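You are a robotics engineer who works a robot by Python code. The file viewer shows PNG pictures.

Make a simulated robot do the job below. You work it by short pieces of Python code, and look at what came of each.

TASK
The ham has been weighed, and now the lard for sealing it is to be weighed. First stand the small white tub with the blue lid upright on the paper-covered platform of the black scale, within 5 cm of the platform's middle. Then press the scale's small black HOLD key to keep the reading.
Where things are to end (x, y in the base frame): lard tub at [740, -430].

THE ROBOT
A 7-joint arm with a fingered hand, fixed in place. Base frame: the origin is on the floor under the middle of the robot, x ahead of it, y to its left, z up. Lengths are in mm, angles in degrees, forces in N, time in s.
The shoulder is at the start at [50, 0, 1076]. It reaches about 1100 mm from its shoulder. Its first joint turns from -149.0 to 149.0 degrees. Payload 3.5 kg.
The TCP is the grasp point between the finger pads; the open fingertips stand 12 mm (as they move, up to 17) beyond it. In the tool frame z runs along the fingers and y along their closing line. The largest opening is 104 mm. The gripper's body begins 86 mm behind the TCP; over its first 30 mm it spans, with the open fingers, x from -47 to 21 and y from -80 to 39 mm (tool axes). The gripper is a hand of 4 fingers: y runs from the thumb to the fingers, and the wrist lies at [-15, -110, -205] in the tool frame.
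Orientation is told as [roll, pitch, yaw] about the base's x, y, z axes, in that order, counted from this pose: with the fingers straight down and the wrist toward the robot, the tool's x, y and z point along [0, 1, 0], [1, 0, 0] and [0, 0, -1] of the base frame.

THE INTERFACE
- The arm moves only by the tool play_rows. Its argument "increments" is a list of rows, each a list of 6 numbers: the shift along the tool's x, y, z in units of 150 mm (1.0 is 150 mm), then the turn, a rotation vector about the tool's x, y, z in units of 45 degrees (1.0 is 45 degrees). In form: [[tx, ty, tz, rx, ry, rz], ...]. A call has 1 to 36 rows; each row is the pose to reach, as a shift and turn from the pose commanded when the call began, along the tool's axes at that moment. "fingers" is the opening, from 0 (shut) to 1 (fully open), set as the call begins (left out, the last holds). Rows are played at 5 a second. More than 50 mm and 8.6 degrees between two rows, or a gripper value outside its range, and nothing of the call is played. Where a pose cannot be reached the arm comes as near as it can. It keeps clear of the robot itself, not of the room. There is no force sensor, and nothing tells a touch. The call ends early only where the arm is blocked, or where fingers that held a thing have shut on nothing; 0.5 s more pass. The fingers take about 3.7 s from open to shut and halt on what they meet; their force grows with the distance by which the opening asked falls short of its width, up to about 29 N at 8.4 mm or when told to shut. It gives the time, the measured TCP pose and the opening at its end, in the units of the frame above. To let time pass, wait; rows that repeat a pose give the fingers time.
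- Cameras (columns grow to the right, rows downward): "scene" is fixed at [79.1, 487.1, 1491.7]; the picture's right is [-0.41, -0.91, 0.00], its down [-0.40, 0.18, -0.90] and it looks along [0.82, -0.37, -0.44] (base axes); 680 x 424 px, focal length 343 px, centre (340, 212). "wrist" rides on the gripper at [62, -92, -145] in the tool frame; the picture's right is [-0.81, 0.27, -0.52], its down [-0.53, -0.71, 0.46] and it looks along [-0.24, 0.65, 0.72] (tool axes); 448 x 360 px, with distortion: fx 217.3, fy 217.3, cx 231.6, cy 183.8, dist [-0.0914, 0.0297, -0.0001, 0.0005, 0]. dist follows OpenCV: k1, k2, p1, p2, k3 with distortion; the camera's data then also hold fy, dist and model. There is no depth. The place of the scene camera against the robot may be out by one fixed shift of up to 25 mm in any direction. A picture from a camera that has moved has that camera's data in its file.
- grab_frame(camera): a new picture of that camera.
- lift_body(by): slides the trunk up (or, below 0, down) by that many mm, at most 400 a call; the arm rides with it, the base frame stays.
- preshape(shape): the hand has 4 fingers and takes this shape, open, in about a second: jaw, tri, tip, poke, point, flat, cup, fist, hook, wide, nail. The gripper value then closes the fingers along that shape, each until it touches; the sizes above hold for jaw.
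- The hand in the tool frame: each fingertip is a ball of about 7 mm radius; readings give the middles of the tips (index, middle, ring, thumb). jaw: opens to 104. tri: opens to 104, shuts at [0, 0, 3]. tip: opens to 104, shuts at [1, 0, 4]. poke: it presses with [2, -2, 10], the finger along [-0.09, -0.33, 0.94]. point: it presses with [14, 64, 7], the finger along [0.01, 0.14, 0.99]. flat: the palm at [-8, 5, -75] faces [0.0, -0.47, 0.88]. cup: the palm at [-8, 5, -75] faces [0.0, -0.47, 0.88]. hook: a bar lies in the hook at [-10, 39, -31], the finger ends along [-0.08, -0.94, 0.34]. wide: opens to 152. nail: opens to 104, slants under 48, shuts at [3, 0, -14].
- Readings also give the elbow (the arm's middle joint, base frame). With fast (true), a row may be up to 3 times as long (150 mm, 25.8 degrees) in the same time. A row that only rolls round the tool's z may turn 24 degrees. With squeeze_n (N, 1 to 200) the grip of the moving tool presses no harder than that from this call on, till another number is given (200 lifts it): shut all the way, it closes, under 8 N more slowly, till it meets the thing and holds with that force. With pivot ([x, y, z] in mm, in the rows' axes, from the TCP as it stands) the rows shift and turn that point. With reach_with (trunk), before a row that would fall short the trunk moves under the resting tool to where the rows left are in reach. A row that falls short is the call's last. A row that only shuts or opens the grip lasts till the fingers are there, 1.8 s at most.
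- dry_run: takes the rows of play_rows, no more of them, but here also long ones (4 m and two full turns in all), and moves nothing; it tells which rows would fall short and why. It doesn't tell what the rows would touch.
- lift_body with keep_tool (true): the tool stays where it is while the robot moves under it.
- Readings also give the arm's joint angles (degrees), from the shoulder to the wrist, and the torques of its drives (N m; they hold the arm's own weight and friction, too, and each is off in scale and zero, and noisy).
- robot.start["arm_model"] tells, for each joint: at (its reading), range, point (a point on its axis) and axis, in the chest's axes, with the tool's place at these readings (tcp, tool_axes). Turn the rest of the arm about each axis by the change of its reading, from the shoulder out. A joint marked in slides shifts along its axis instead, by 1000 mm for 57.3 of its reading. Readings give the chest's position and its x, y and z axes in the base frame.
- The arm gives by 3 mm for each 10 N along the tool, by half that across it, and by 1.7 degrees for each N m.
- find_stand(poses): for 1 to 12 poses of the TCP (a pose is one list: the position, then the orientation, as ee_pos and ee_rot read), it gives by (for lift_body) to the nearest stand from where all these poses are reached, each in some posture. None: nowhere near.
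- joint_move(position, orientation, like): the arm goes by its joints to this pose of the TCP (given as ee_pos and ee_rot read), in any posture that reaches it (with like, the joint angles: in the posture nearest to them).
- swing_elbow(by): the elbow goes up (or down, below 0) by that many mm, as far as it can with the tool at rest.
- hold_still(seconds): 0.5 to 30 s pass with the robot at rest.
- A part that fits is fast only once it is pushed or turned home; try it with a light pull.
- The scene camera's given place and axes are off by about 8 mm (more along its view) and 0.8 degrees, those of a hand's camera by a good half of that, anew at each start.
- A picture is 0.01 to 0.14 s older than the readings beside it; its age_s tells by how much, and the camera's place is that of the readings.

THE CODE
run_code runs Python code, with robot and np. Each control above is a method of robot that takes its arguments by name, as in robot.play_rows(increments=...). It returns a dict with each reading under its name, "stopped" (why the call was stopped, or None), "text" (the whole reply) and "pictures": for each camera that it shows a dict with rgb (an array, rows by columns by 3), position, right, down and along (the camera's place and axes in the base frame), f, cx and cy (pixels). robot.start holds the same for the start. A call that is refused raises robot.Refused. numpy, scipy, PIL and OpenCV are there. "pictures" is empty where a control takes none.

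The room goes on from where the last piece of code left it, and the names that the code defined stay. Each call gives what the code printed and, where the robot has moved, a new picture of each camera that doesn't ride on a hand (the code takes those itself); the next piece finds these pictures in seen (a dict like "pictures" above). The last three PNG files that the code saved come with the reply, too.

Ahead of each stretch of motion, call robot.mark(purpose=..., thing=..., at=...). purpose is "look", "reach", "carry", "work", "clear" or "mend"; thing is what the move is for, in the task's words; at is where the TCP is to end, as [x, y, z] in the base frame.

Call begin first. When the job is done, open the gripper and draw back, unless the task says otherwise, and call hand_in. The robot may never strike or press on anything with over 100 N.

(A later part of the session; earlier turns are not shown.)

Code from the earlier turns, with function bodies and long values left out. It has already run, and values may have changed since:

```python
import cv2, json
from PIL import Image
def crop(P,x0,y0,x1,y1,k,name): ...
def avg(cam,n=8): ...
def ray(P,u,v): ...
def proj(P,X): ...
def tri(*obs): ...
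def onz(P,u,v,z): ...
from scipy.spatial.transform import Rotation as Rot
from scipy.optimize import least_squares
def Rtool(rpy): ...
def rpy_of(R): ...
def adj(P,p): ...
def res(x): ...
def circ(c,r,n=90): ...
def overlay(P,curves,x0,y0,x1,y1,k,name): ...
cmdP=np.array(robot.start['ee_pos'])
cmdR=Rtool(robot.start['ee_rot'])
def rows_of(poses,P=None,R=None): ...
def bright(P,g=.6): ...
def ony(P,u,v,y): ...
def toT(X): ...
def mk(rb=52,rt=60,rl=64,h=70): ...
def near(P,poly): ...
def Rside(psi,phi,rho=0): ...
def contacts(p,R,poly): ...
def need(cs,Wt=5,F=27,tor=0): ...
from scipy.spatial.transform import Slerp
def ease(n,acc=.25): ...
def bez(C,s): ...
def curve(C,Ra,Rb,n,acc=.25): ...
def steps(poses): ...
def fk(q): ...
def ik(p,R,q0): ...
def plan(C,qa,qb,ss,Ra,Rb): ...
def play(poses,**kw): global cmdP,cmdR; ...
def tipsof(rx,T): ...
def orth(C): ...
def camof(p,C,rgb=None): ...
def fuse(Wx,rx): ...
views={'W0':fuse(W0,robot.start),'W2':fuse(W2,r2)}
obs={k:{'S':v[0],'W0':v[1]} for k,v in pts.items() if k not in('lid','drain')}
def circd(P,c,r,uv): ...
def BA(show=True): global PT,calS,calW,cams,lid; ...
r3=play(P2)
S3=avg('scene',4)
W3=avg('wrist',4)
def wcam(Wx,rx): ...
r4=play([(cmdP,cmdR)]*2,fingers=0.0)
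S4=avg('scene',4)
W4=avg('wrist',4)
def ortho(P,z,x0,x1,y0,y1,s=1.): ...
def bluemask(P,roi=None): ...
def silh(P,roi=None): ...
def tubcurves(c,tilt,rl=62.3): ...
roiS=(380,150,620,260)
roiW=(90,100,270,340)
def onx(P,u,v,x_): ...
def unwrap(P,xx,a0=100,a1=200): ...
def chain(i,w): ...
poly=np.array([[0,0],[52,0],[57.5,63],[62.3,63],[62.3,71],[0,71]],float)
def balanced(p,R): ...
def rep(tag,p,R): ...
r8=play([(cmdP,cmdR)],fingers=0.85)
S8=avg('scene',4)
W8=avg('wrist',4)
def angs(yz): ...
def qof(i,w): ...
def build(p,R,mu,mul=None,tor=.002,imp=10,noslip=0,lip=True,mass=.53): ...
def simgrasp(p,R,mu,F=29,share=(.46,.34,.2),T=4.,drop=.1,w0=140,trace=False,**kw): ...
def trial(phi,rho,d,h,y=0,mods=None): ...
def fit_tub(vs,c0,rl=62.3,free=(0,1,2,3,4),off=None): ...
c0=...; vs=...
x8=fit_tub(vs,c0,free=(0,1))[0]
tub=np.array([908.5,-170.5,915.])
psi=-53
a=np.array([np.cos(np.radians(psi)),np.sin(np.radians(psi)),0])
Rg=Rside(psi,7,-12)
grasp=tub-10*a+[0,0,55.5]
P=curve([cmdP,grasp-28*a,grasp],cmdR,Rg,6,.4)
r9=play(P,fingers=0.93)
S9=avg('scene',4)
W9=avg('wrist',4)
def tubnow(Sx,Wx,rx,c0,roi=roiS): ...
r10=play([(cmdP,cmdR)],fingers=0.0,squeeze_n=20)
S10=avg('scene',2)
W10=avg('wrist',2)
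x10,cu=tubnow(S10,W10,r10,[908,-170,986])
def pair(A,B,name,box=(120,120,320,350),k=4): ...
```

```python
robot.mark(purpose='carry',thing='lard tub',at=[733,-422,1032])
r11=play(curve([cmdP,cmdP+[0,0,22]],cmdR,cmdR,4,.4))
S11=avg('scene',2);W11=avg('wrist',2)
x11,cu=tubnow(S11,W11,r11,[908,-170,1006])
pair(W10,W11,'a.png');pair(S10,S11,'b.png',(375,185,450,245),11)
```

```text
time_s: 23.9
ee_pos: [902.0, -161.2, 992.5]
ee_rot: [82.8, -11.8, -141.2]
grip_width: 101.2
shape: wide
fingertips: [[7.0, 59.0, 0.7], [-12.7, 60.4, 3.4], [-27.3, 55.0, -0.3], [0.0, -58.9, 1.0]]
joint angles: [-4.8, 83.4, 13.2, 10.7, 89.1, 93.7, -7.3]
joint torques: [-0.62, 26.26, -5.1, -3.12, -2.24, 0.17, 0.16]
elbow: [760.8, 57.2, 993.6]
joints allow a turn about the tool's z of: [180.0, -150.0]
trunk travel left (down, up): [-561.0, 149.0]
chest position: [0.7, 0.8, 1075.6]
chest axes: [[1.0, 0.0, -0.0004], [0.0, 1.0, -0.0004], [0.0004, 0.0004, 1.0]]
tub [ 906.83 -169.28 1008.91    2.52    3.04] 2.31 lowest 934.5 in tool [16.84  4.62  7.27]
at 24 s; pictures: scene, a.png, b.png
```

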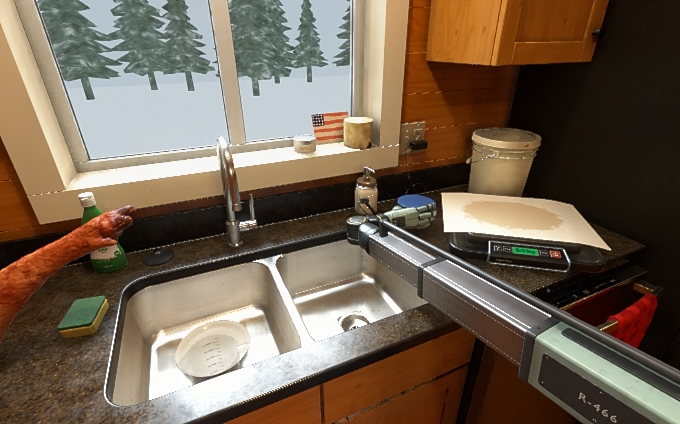

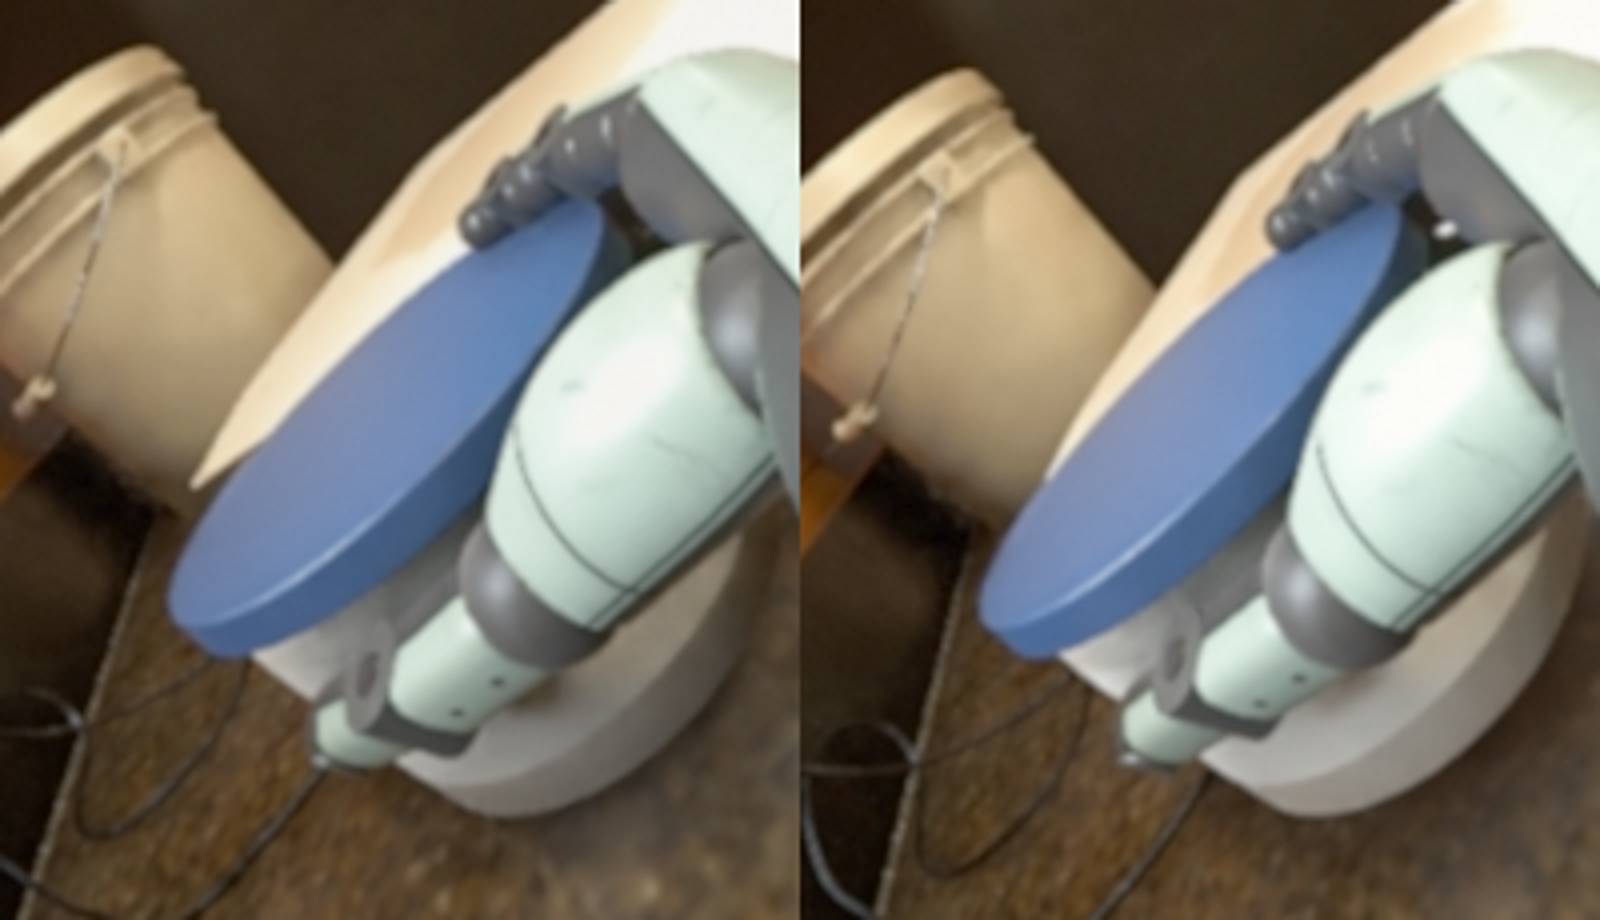

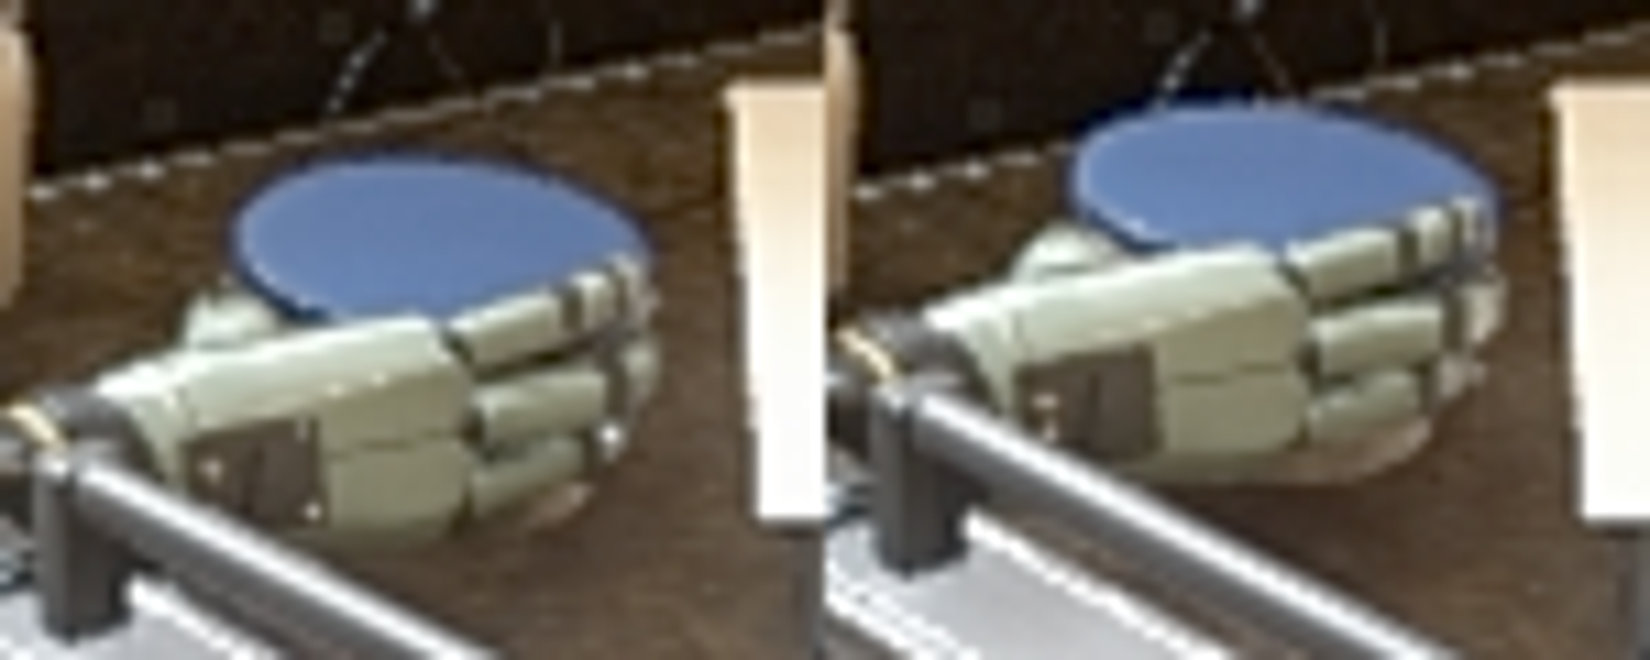

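```python
place=np.array([742,-432,975.5])-10*a+[0,0,56.5]
P=curve([cmdP,cmdP+[0,0,70],[890,-180,1085],[770,-370,1055],place+[0,0,42],place],cmdR,cmdR,19,.3)
for p,_ in P: print(p,'gap to paper',round(float((p[:2]+10*a[:2]-[763,-173])@[.61,.792]-52)),'bottom',round(p[2]-58))
print(steps(P));print(robot.dry_run(increments=rows_of(P))['text'])
assert all((p[:2]+10*a[:2]-[763,-173])@[.61,.792]-52>15 or p[2]-58>985 for p,_ in P[:13])
robot.mark(purpose='carry',thing='lard tub',at=[round(float(v)) for v in place])
r12=play(P)
S12=avg('scene',3);W12=avg('wrist',3)
x12,cu=tubnow(S12,W12,r12,[742,-432,1047])
pair(W10,W12,'a.png');crop(bright(S12,.8),430,150,620,290,7,'b.png')
```

```text
[ 902.47 -162.53  995.83] gap to paper 39 bottom 938
[ 902.27 -162.83 1004.8 ] gap to paper 38 bottom 947
[ 901.25 -164.33 1017.45] gap to paper 37 bottom 959
[ 898.3  -168.83 1031.22] gap to paper 31 bottom 973
[ 892.15 -178.28 1043.68] gap to paper 20 bottom 986
[ 882.27 -193.61 1053.3 ] gap to paper 2 bottom 995
[ 869.03 -214.26 1059.8 ] gap to paper -23 bottom 1002
[ 852.99 -239.38 1063.7 ] gap to paper -52 bottom 1006
[ 834.96 -267.69 1065.54] gap to paper -86 bottom 1008
[ 815.94 -297.63 1065.82] gap to paper -121 bottom 1008
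[ 797.01 -327.48 1064.93] gap to paper -156 bottom 1007
[ 779.27 -355.49 1063.11] gap to paper -189 bottom 1005
[ 763.73 -380.07 1060.38] gap to paper -218 bottom 1002
[ 751.28 -399.77 1056.53] gap to paper -241 bottom 999
[ 742.81 -413.19 1051.36] gap to paper -257 bottom 993
[ 738.23 -420.44 1045.1 ] gap to paper -266 bottom 987
[ 736.43 -423.31 1038.7 ] gap to paper -269 bottom 981
[ 736.01 -423.97 1033.8 ] gap to paper -270 bottom 976
[ 735.98 -424.01 1032.  ] gap to paper -270 bottom 974
(np.float64(35.47293059092643), np.float64(1.0340558904534313e-14))
every row is in reach
fingertips at the last pose, as now bent (base frame): [[693.0, -460.0, 1051.0], [690.0, -463.0, 1031.0], [688.0, -457.0, 1016.0], [782.0, -388.0, 1019.0]]
time_s: 28.1
ee_pos: [736.4, -423.3, 1034.1]
ee_rot: [82.9, -12.1, -141.2]
grip_width: 100.7
shape: wide
fingertips: [[8.7, 58.4, 2.3], [-12.1, 60.9, 4.3], [-27.5, 54.7, 1.3], [1.3, -59.2, 1.1]]
joint angles: [16.8, 85.3, 9.0, 6.7, 86.7, 72.1, -8.4]
joint torques: [0.29, 16.04, -4.73, -2.79, -0.31, 0.32, 0.05]
elbow: [596.6, -162.3, 1026.0]
joints allow a turn about the tool's z of: [110.0, -150.0]
trunk travel left (down, up): [-561.0, 149.0]
chest position: [-0.0, 0.6, 1075.8]
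chest axes: [[1.0, 0.0, 0.0003], [0.0, 1.0, -0.0002], [-0.0003, 0.0002, 1.0]]
tub [ 742.28 -440.16 1048.91   -0.04    1.38] 2.02 lowest 976.7 in tool [15.2   8.95 15.07]
at 28 s; pictures: scene, a.png, b.png
```

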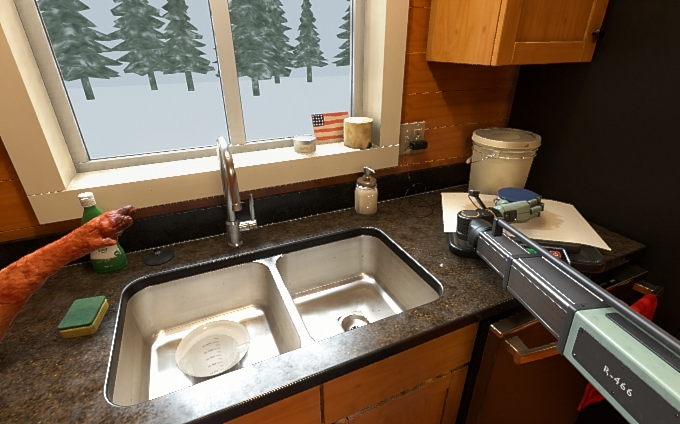

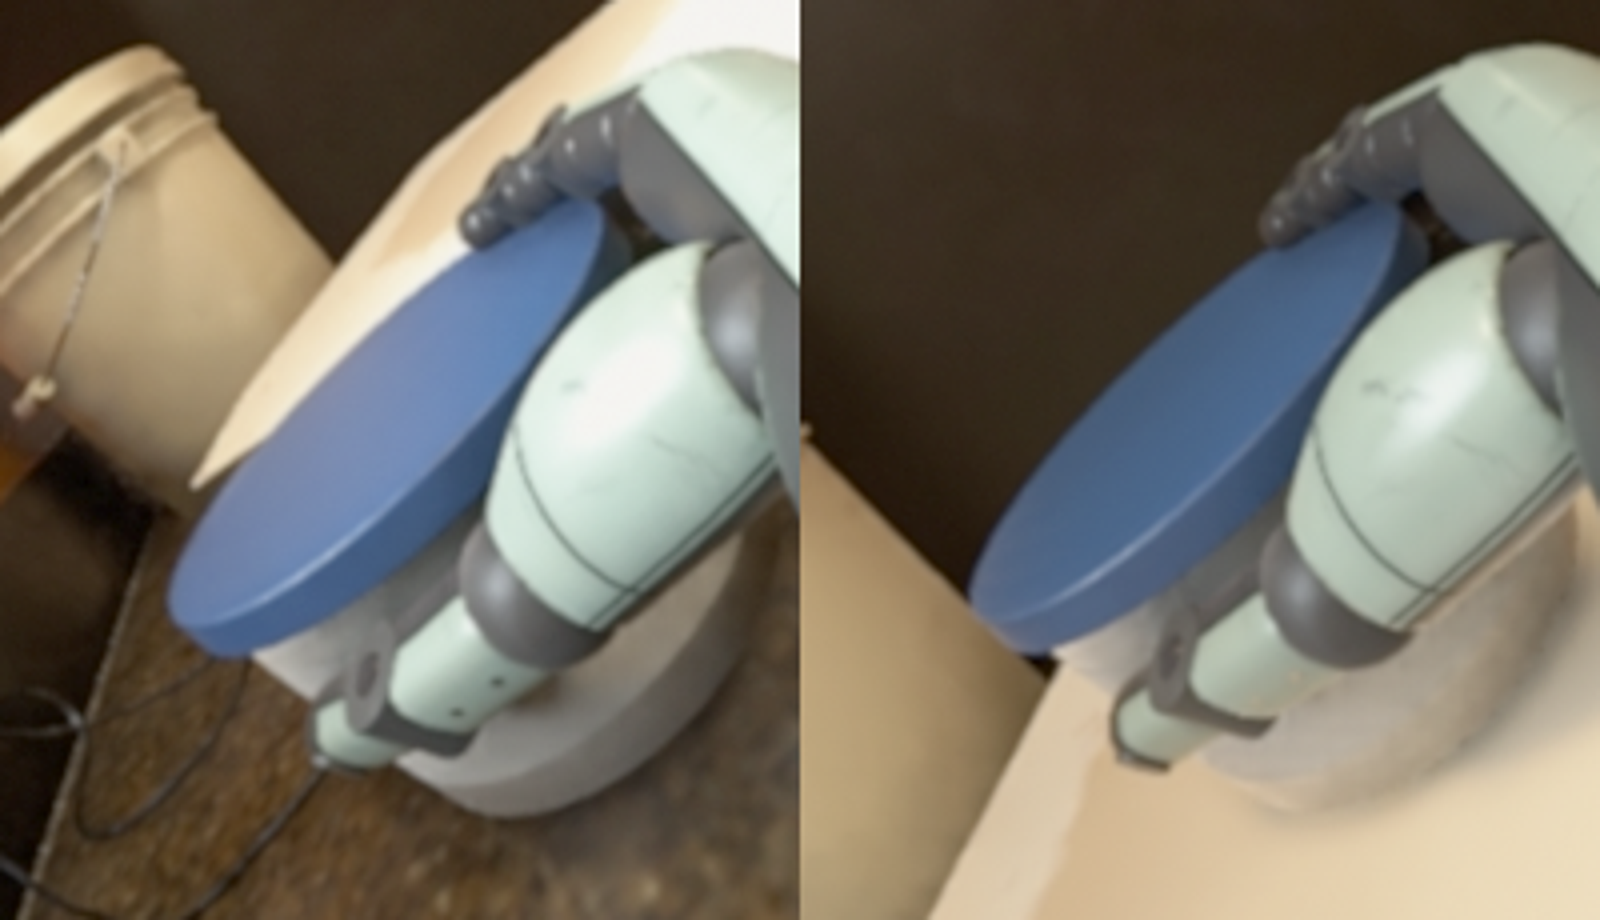

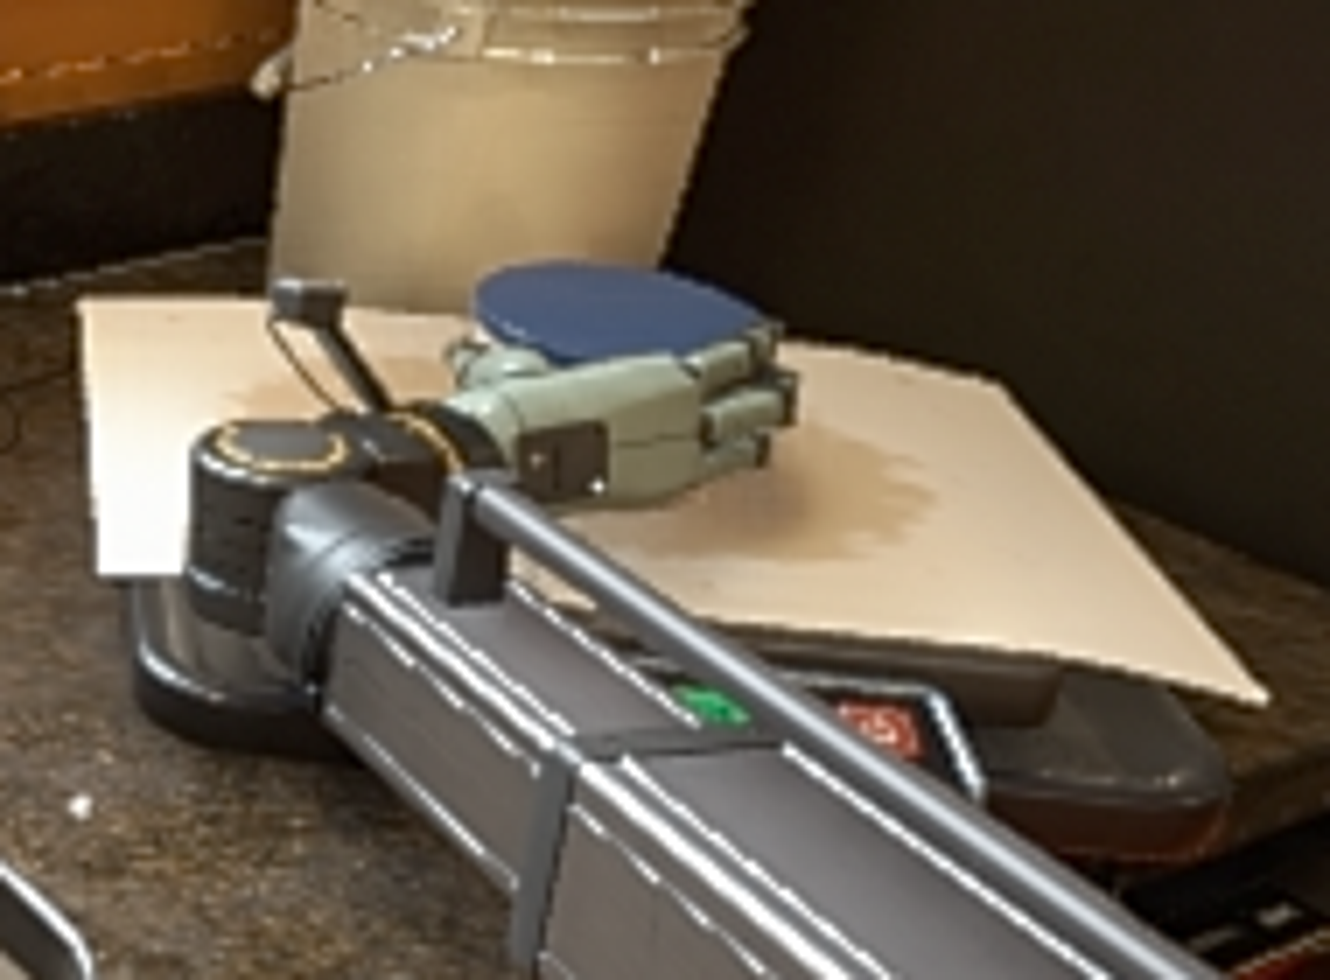

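```python
lc={'TL':((470+42.0,225+21.3),(135+357/8,155+287/8),(225+50.0,80+34.8)),'TR':((470+68.0,225+24.3),(135+465/8,155+498/8),(225+49.8,80+23.3)),
    'BR':((470+69.3,225+31.2),(135+394/8,155+532/8),(225+60.5,80+20.0)),'BL':((470+42.6,225+28.2),(135+289/8,155+315/8),(225+61.5,80+31.0))}
LC={k:tri((cams['S'],*v[0]),(cams['W0'],v[1][0]-.5,v[1][1]-.5),(cams['W2'],v[2][0]-.5,v[2][1]-.5)) for k,v in lc.items()};print(LC)
up=LC['TL'][0]+LC['TR'][0]-LC['BL'][0]-LC['BR'][0];rt=PT['red']-PT['k1'];rt[2]=0;rt/=np.linalg.norm(rt)
nrm=np.cross(rt,up);nrm/=np.linalg.norm(nrm);print('normal',nrm,np.degrees(np.arccos(nrm[2])),'depth axis',np.degrees(np.arctan2(rt[1],rt[0]))+90)
Rp=Rside(-37,62,0)@Rot.from_euler('x',-10,degrees=True).as_matrix();print('finger',Rp@[-.09,-.33,.94])
hov=PT['lcd']+70*np.array([-.8*.42,.6*.42,.91])
P=curve([cmdP,cmdP-75*a,hov+[35,-35,22],hov],cmdR,Rp,13,.3)
sl=Slerp([0,1],Rot.from_matrix([cmdR,Rp]));P=[(p,sl(min(1,s)).as_matrix()) for (p,_),s in zip(P,np.r_[0,0,ease(11,.3)])]
q=np.array(r12['joint angles']);tb=np.array([742,-436,977.])
for p,R in P:
    q=ik(p,R,q);H=[chain(i,140) for i in range(4)];Pb=p+np.vstack([h[0] for h in H])@R.T;rad=np.concatenate([h[1] for h in H])
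    print(p,q.round(),'to tub',(near(Pb-tb,poly)[0]-rad).min().round(),'low',(Pb[:,2]-rad).min().round(),'wrist',(p+R@[-15,-110,-205]).round())
print(steps(P));print(robot.dry_run(increments=rows_of(P+[(PT['k2'],Rp),(PT['k3'],Rp)]))['text'])
```

```text
{'TL': (array([ 622.9, -298.9,  963.2]), [1.0, 0.6, 0.5]), 'TR': (array([ 582.5, -351.1,  964.8]), [0.8, 0.4, 0.9]), 'BR': (array([ 566.4, -338.9,  955.8]), [1.2, 1.9, 0.9]), 'BL': (array([ 607.2, -286.5,  954.6]), [0.7, 1.9, 1.6])}
normal [-0.32  0.24  0.92] 23.644597707374732 depth axis -36.822336909986944
finger [ 0.4  -0.1  -0.91]
[ 733.2  -420.43 1032.02] [17. 85.  9.  7. 87. 73. -8.] to tub 8.0 low 1004.0 wrist [ 691. -191. 1020.]
[ 725.01 -410.88 1032.2 ] [16. 85.  9.  6. 87. 73. -8.] to tub 14.0 low 1004.0 wrist [ 683. -182. 1020.]
[ 711.79 -397.75 1032.78] [ 15.  86.   8.   6.  88.  74. -10.] to tub 25.0 low 1007.0 wrist [ 670. -169. 1026.]
[ 695.09 -383.84 1033.71] [ 14.  87.   8.   5.  92.  75. -15.] to tub 41.0 low 1012.0 wrist [ 653. -155. 1041.]
[ 677.11 -370.95 1034.7 ] [ 14.  89.   7.   5.  97.  76. -21.] to tub 55.0 low 1014.0 wrist [ 637. -143. 1062.]
[ 658.68 -359.14 1035.45] [ 13.  91.   6.   4. 102.  78. -29.] to tub 70.0 low 1016.0 wrist [ 622. -134. 1084.]
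[ 640.29 -348.15 1035.7 ] [ 13.  93.   6.   4. 107.  80. -36.] to tub 87.0 low 1017.0 wrist [ 608. -128. 1106.]
[ 622.46 -337.77 1035.16] [ 13.  95.   6.   3. 112.  83. -42.] to tub 103.0 low 1018.0 wrist [ 596. -124. 1125.]
[ 605.69 -327.76 1033.58] [ 13.  97.   6.   3. 117.  86. -48.] to tub 120.0 low 1018.0 wrist [ 586. -123. 1143.]
[ 590.8  -318.09 1030.74] [ 13.  99.   5.   3. 120.  90. -54.] to tub 137.0 low 1017.0 wrist [ 580. -123. 1157.]
[ 579.65 -309.77 1027.13] [ 13. 100.   5.   3. 124.  93. -58.] to tub 150.0 low 1015.0 wrist [ 578. -125. 1169.]
[ 573.15 -304.1  1024.01] [ 13. 100.   5.   3. 126.  95. -62.] to tub 159.0 low 1013.0 wrist [ 578. -127. 1175.]
[ 571.11 -302.13 1022.8 ] [ 14. 101.   6.   3. 127.  96. -63.] to tub 161.0 low 1012.0 wrist [ 579. -128. 1177.]
(np.float64(22.13885730953189), np.float64(6.23218946448123))
every row is in reach
fingertips at the last pose, as now bent (base frame): [[534.0, -404.0, 971.0], [520.0, -395.0, 960.0], [511.0, -382.0, 955.0], [606.0, -313.0, 951.0]]
at 28 s; pictures: scene
```

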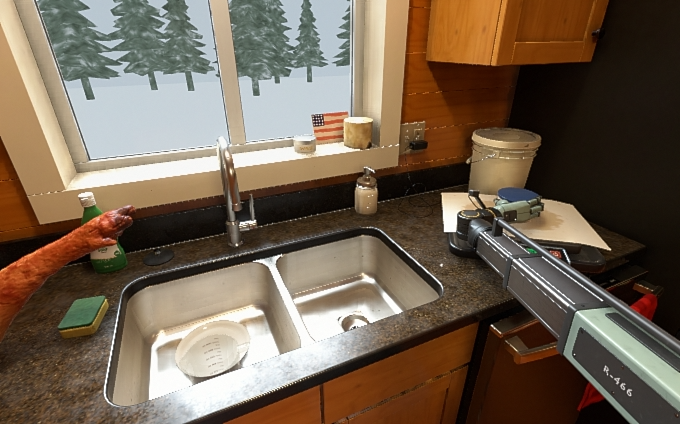

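```python
hov=PT['lcd']+52*nrm
robot.mark(purpose='clear',thing='lard tub',at=[round(float(v)) for v in hov])
r13=play([(cmdP,cmdR)],fingers=0.93)
assert r13['grip_width']>132
P=curve([cmdP,cmdP-75*a+[0,0,4],hov+[30,-30,32],hov],cmdR,Rp,13,.3)
sl=Slerp([0,1],Rot.from_matrix([cmdR,Rp]));P=[(p,sl(min(1,s)).as_matrix()) for (p,_),s in zip(P,np.r_[0,0,ease(11,.3)])]
r14=play(P)
W14=avg('wrist',8)
robot.mark(purpose='reach',thing='HOLD key',at=[round(float(v)) for v in hov])
r15=robot.preshape(shape='poke');print(r15['text'])
S15=avg('scene',8);W15=avg('wrist',16)
crop(bright(W15,.8),0,0,448,360,3,'a.png');crop(bright(S15,.8),430,150,620,290,7,'b.png')
upv=np.cross(nrm,rt)
def panel(P,s=.125,c=None,w=90,h=28,g=.7):
    c=PT['lcd'] if c is None else c
    U,V=np.meshgrid(np.arange(-w,w,s),np.arange(h,-h,-s));X=c+U.reshape(-1,1)*rt+V.reshape(-1,1)*upv
    uv=(proj(P,X)-(0 if 'dist' in P else .5)).reshape(*U.shape,2).astype(np.float32);return cv2.remap(bright(P,g),uv[...,0],uv[...,1],cv2.INTER_LANCZOS4)
Image.fromarray(np.vstack([panel(wcam(W15,r15)),panel(wcam(W14,r14)),panel(cams['S'])])).save('c.png')
```

```text
time_s: 30.7
ee_pos: [736.8, -423.8, 1031.3]
ee_rot: [82.8, -11.8, -141.3]
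grip_width: 142.3
shape: wide
fingertips: [[5.7, 76.8, -10.4], [-10.7, 77.5, -9.1], [-26.6, 78.0, -11.4], [0.3, -79.0, -9.6]]
joint angles: [16.8, 85.2, 9.0, 6.7, 87.0, 72.2, -8.3]
joint torques: [-0.74, 17.83, -3.51, -1.1, -1.13, 0.04, -0.05]
elbow: [599.3, -164.8, 1027.1]
joints allow a turn about the tool's z of: [110.0, -150.0]
trunk travel left (down, up): [-561.0, 149.0]
chest position: [0.6, -0.6, 1075.2]
chest axes: [[1.0, 0.0, 0.0002], [0.0, 1.0, 0.0], [-0.0002, 0.0, 1.0]]
time_s: 33.9
ee_pos: [578.8, -305.1, 1006.9]
ee_rot: [28.5, -8.8, -131.6]
grip_width: 142.3
shape: wide
fingertips: [[5.7, 76.8, -10.4], [-10.7, 77.5, -9.1], [-26.6, 78.0, -11.4], [0.3, -79.0, -9.6]]
joint angles: [13.8, 98.8, 5.7, 3.4, 126.8, 94.8, -61.4]
joint torques: [0.45, 14.73, 4.55, 4.4, -0.85, -0.29, 0.0]
elbow: [488.7, -107.4, 1146.3]
joints allow a turn about the tool's z of: [60.0, -100.0]
trunk travel left (down, up): [-561.0, 149.0]
chest position: [0.4, -0.4, 1075.2]
chest axes: [[1.0, 0.0, 0.0004], [0.0, 1.0, -0.0002], [-0.0004, 0.0002, 1.0]]
time_s: 35.5
ee_pos: [578.6, -305.4, 1007.0]
ee_rot: [28.4, -8.8, -131.7]
grip_width: 0.1
shape: poke
fingertips: [[2.5, 0.5, 3.0], [-9.5, -4.5, -45.3], [-24.8, -7.0, -48.3], [14.0, 1.7, -36.9]]
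joint angles: [13.8, 98.8, 5.7, 3.4, 126.8, 94.8, -61.5]
joint torques: [-0.31, 14.58, 4.95, 3.73, -0.95, -0.33, 0.06]
elbow: [488.7, -107.4, 1146.3]
trunk travel left (down, up): [-561.0, 149.0]
chest position: [0.4, -0.4, 1075.2]
chest axes: [[1.0, 0.0, 0.0004], [0.0, 1.0, -0.0002], [-0.0004, 0.0002, 1.0]]
at 36 s; pictures: scene, a.png, b.png, c.png
```

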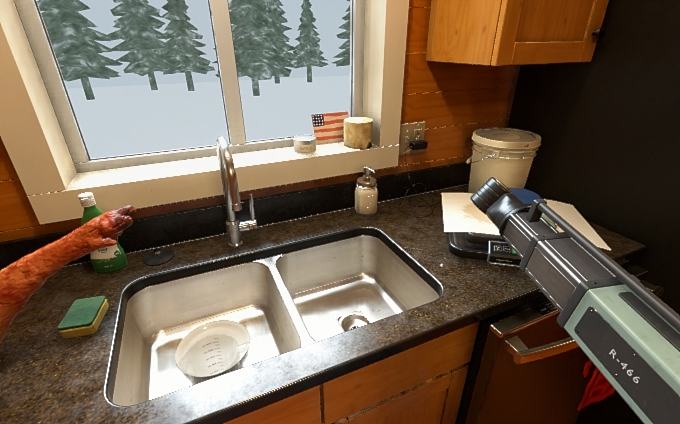

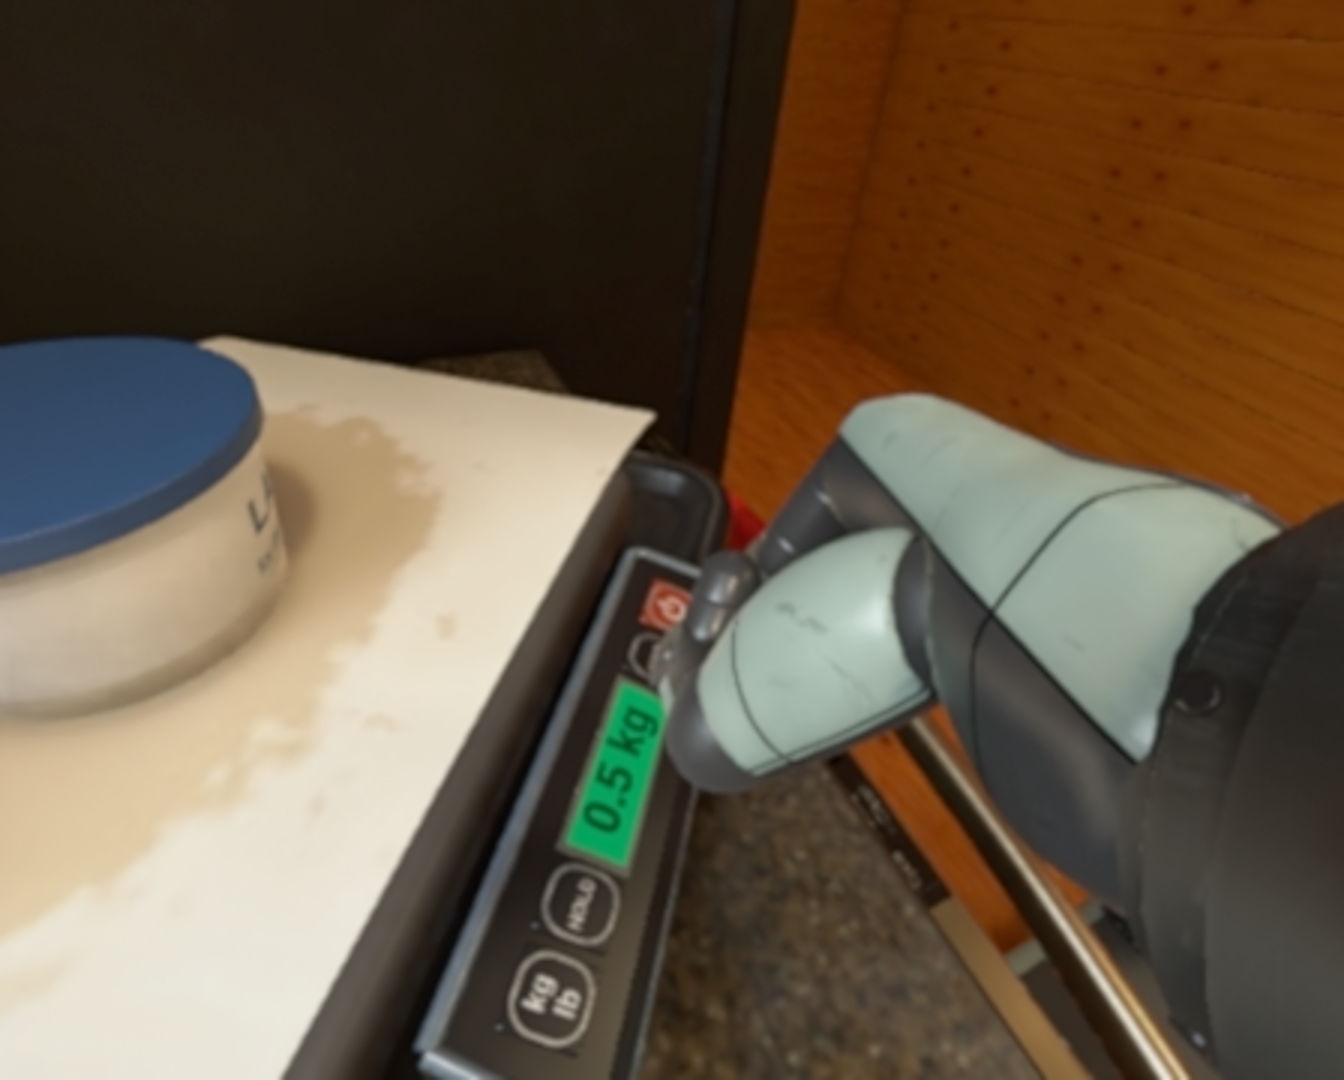

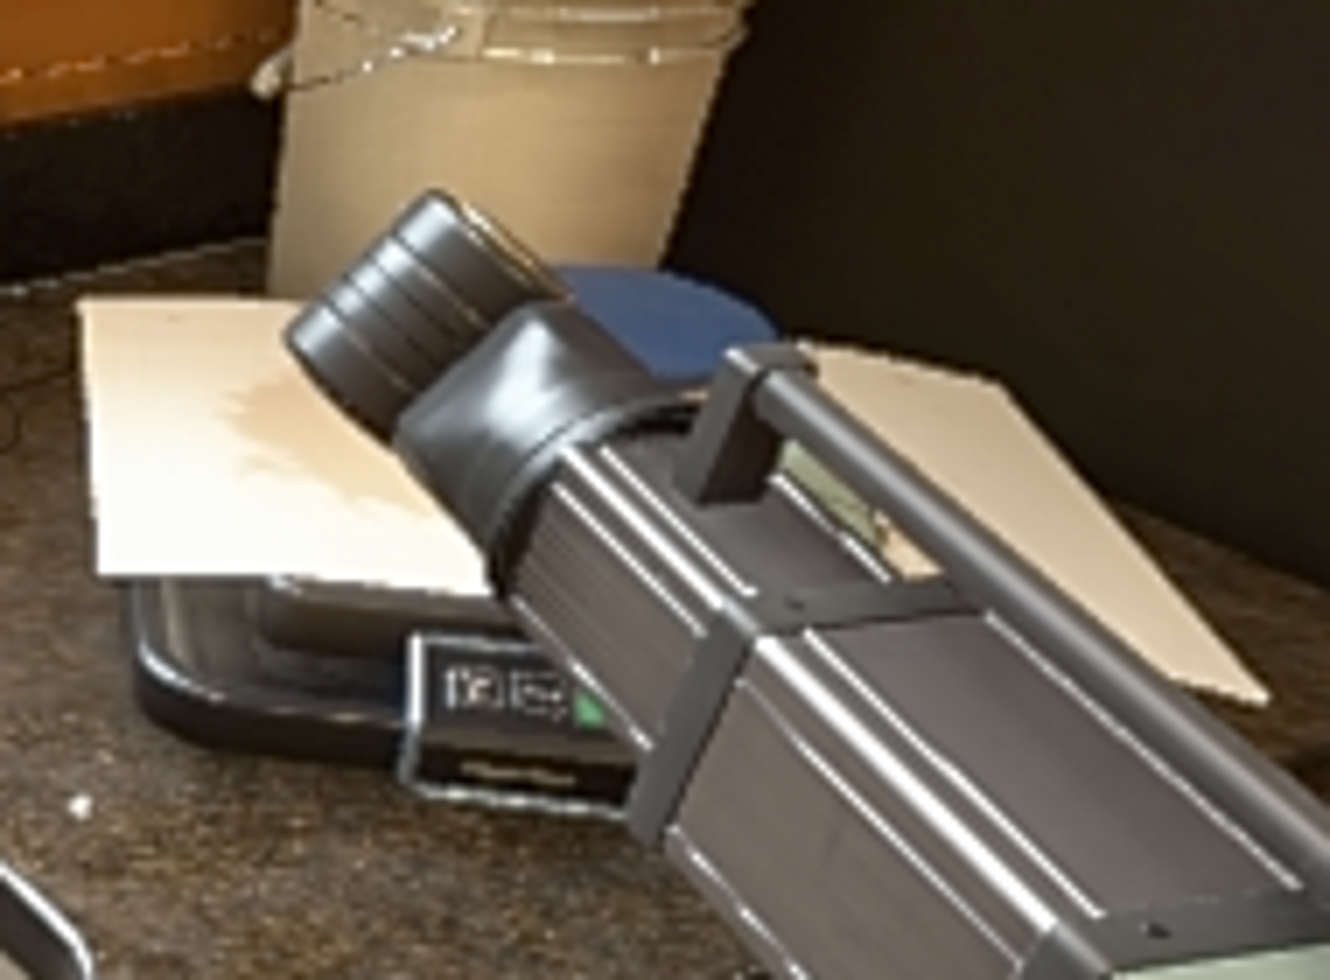

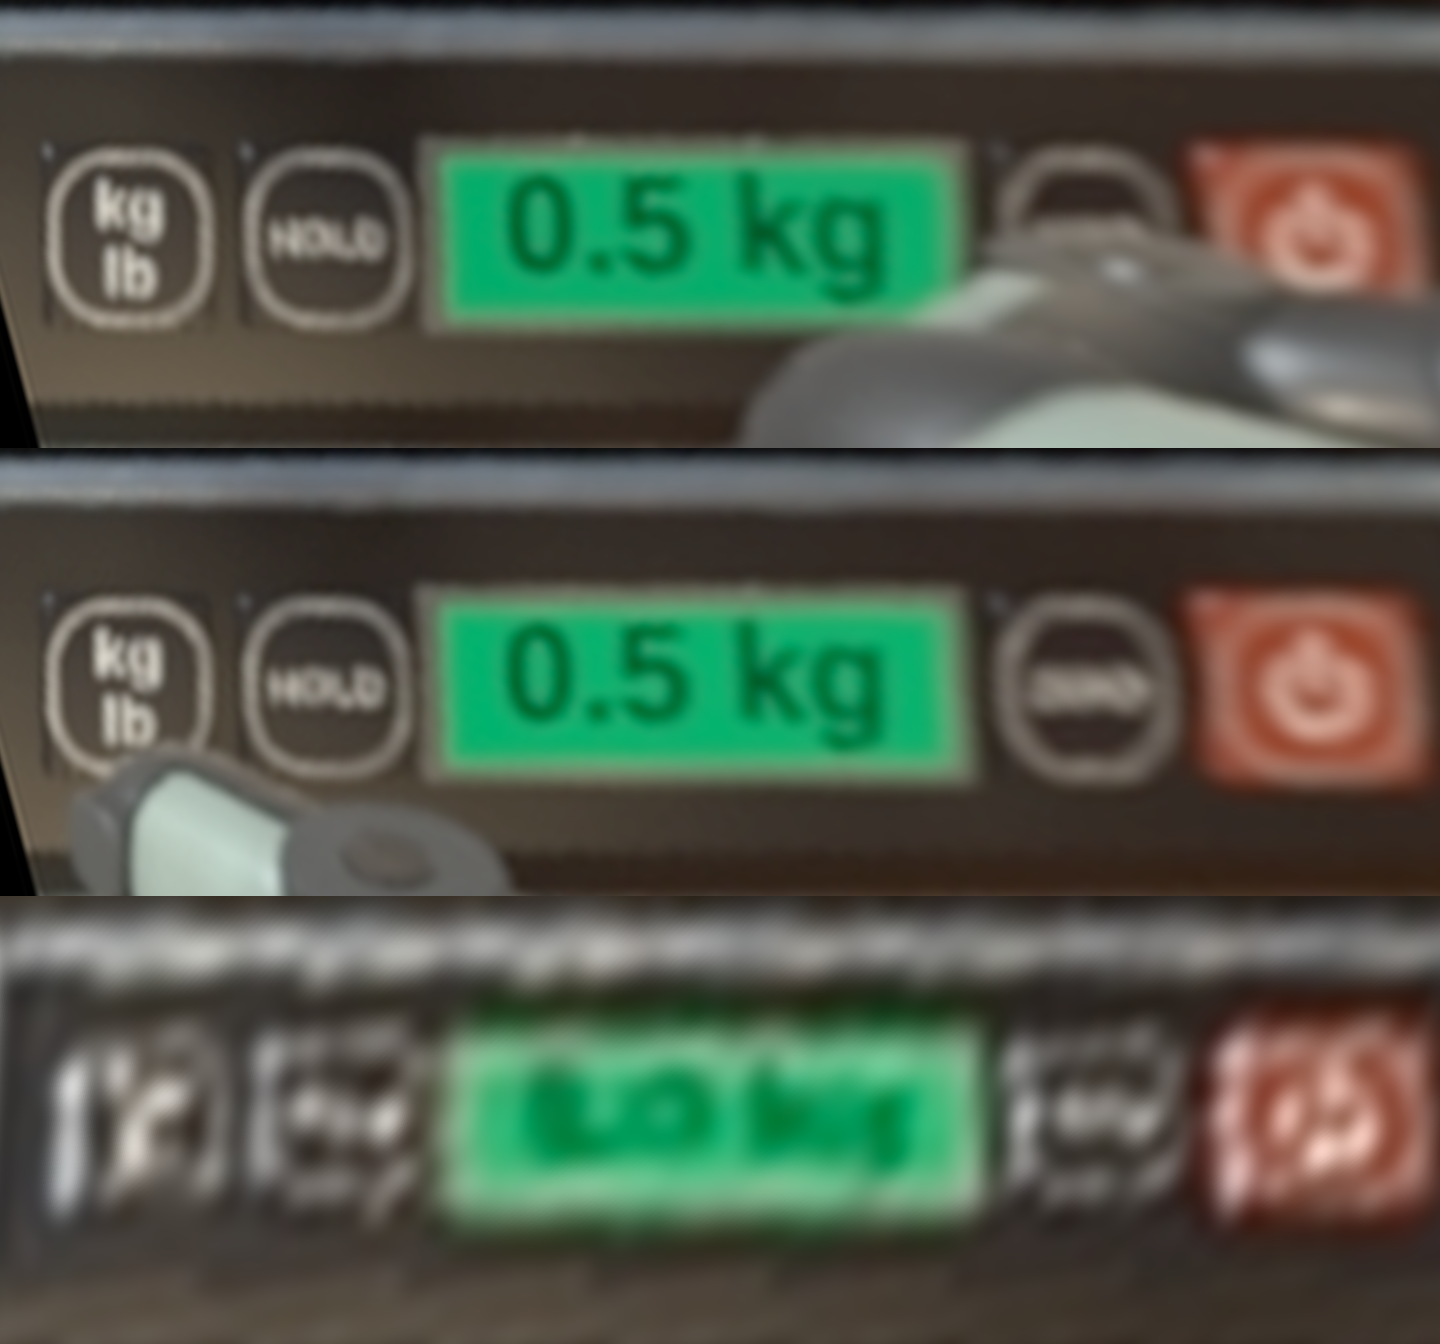

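```python
C14=wcam(W14,r14);views['W14']=fuse(W14,r14)
for k,(u,v) in dict(k1=(129,688),k2=(327,688),lcd=(697,685),k3=(1089,689),red=(1320,689)).items():
    obs[k]['W14']=tuple(proj(C14,PT['lcd']+(-90+u/8)*rt+(28-(v-448)/8)*upv)[0]+.5)
obs['paperFR']['W14']=(657/3,412/3);obs['counterFR']['W14']=(541/3,350/3)
BA()
C15=wcam(W15,r15)
print('tub',fit_tub([(C15,(3,90,110,220))],[742,-436,1047],free=(0,1)))
overlay(dict(C15,rgb=bright(W15,.7)),tubcurves(np.array([742,-435,1047.]),[0,0]),0,90,150,260,6,'a.png')
R=Rtool(r15['ee_rot']);print('key in tool',R.T@(PT['k2']-r15['ee_pos']),cmdP)
```

```text
cal [ 7.72  7.65  2.21 -0.48  0.23  0.29  1.65 -4.86 -5.52  0.11 -0.32  0.15] cost 15.433547846103535
lid [ 879.38 -135.89  986.77   62.69] [1.49 1.87 1.36 0.51]
red [ 549.01 -378.23  960.21] [1.03 1.45 1.44] [-0.28  0.    0.08  0.28 -0.24 -0.75 -0.14  0.15]
k3 [ 566.03 -355.32  960.26] [1.01 1.39 1.45] [ 0.23  0.14  0.12 -0.25  0.04  0.04]
k2 [ 622.74 -279.75  960.28] [0.97 1.22 1.46] [-0.19 -0.15  0.15  0.27  0.05  0.06]
k1 [ 637.52 -260.16  960.31] [0.97 1.21 1.42] [-0.09 -0.2   0.17  0.09  0.67 -0.06 -0.13 -0.02]
lcd [ 594.92 -318.06  958.82] [0.96 1.4  1.68] [-0.53  0.13 -0.86 -0.3   0.04  0.53  0.06 -0.71]
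paperFL [ 762.73 -172.3   967.29] [1.25 1.95 1.49] [-0.02 -0.1  -0.87  0.64 -0.47  0.04]
paperBL [1003.91 -358.52  967.76] [2.73 3.12 2.29] [ 0.31  0.28 -0.12 -0.01 -0.23  0.05]
paperFR [ 492.87 -524.3   966.63] [1.4  2.48 2.2 ] [ 0.09  0.17  0.83 -0.41  0.46  0.36]
soaptop [1084.92  -75.29 1082.3 ] [4.63 2.67 2.63] [-0.05 -0.35 -0.17  0.21]
counterFR [ 503.99 -750.16  912.15] [2.15 5.32 3.74] [-0.08 -0.35 -0.71  0.62 -0.51 -0.24]
prior [ 0.55  0.55  0.16 -0.8   0.39  0.49  0.47 -1.39 -1.58  0.28 -0.8   0.36]
views [ 0.05  0.07  0.08 -0.34  0.02  0.28  0.16 -0.01 -0.56  0.25 -0.12 -0.22 -0.11 -0.49  0.18  0.29 -0.16  0.08]
wt [-0.65  0.98 -0.98  1.52  0.4  -0.73  0.79 -1.21 -0.14  0.04  1.33 -0.85 -0.32 -0.42  0.13  1.  ]
st [ 1.17  0.04 -0.08 -0.12 -0.17  0.13 -0.38 -0.25]
lidS [ 0.49  0.45  0.65  0.53  0.36  0.11 -0.12  0.15  0.12  0.07  0.08  0.23  0.28]
lidW0 [ 0.54  0.28  0.05  0.33 -0.02 -0.21 -0.19  0.04  0.22 -0.05  0.57  0.31  0.27  0.45]
lidW2 [-0.43 -0.15  0.44 -0.48 -0.49  0.28  0.46 -0.78 -0.5  -0.12 -0.08  0.58  0.17  0.04  0.01 -0.4  -1.39]
lev [-0.1  -0.01  0.03  0.09]
tub (array([ 743.78, -438.82, 1047.  ,    0.  ,    0.  ]), np.float64(9.82883656162727))
key in tool [ -4.45 -55.09  41.65] [ 577.94 -307.27 1006.74]
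at 36 s; pictures: a.png
```

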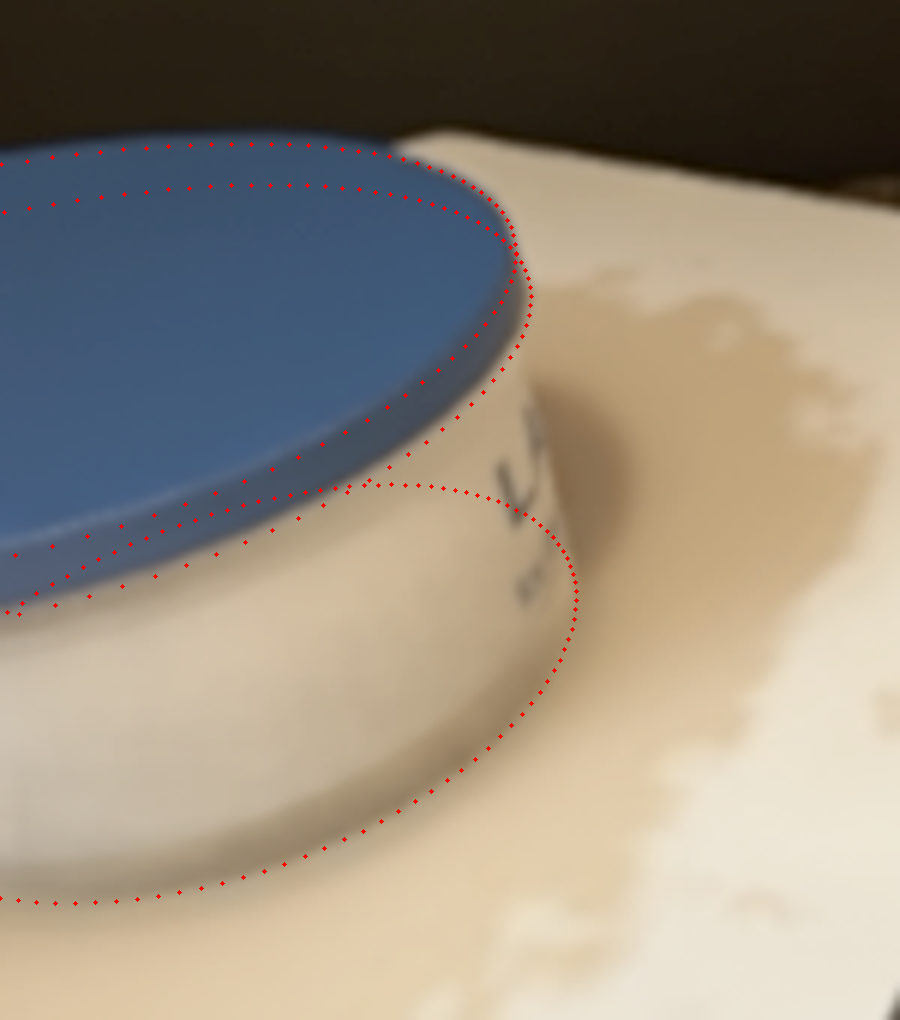

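```python
key=PT['k2'];touch=key+6.3*nrm-Rp@np.array([2.5,.5,3.5])+[-.3,-1.4,.3]
robot.mark(purpose='work',thing='HOLD key',at=[round(float(v)) for v in touch-4*nrm])
C=[cmdP,touch+34*nrm,touch+9*nrm]
P=[(bez(C,s),Rp) for s in (.04,.15,.33,.55,.78,1.)]+[(touch+h*nrm,Rp) for h in (3,-1,-3.2,-4)]
print(steps(P))
r16=play(P)
W16=avg('wrist',4);S16=avg('scene',2)
tp=tipsof(r16,r16['fingertips'])[0]-key;print('tip rel key (right, up, normal)',tp@rt,tp@upv,tp@nrm)
overlay(dict(wcam(W16,r16),rgb=bright(W16,.7)),[key[None],PT['k1'][None]],160,130,320,310,6,'a.png')
crop(bright(S16,.7),470,200,590,285,10,'b.png')
```

```text
(np.float64(13.941932636376185), np.float64(1.0554452020183254e-14))
time_s: 37.8
ee_pos: [619.0, -275.3, 966.7]
ee_rot: [28.5, -8.8, -131.7]
grip_width: 0.1
shape: poke
fingertips: [[2.5, 0.5, 3.0], [-9.8, -3.6, -47.2], [-24.2, -6.5, -55.5], [6.4, -3.2, -41.4]]
joint angles: [9.9, 94.4, 6.4, 4.3, 126.8, 95.2, -55.5]
joint torques: [-0.45, 13.72, 2.37, 2.94, -0.38, -0.34, 0.0]
elbow: [530.6, -85.1, 1113.4]
joints allow a turn about the tool's z of: [70.0, -100.0]
trunk travel left (down, up): [-561.0, 149.0]
chest position: [0.2, -0.3, 1075.3]
chest axes: [[1.0, 0.0, 0.0006], [0.0, 1.0, -0.0003], [-0.0006, 0.0003, 1.0]]
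tip rel key (right, up, normal) -0.3005661767490093 0.10325380585965611 5.494520257306914
at 38 s; pictures: scene, a.png, b.png
```

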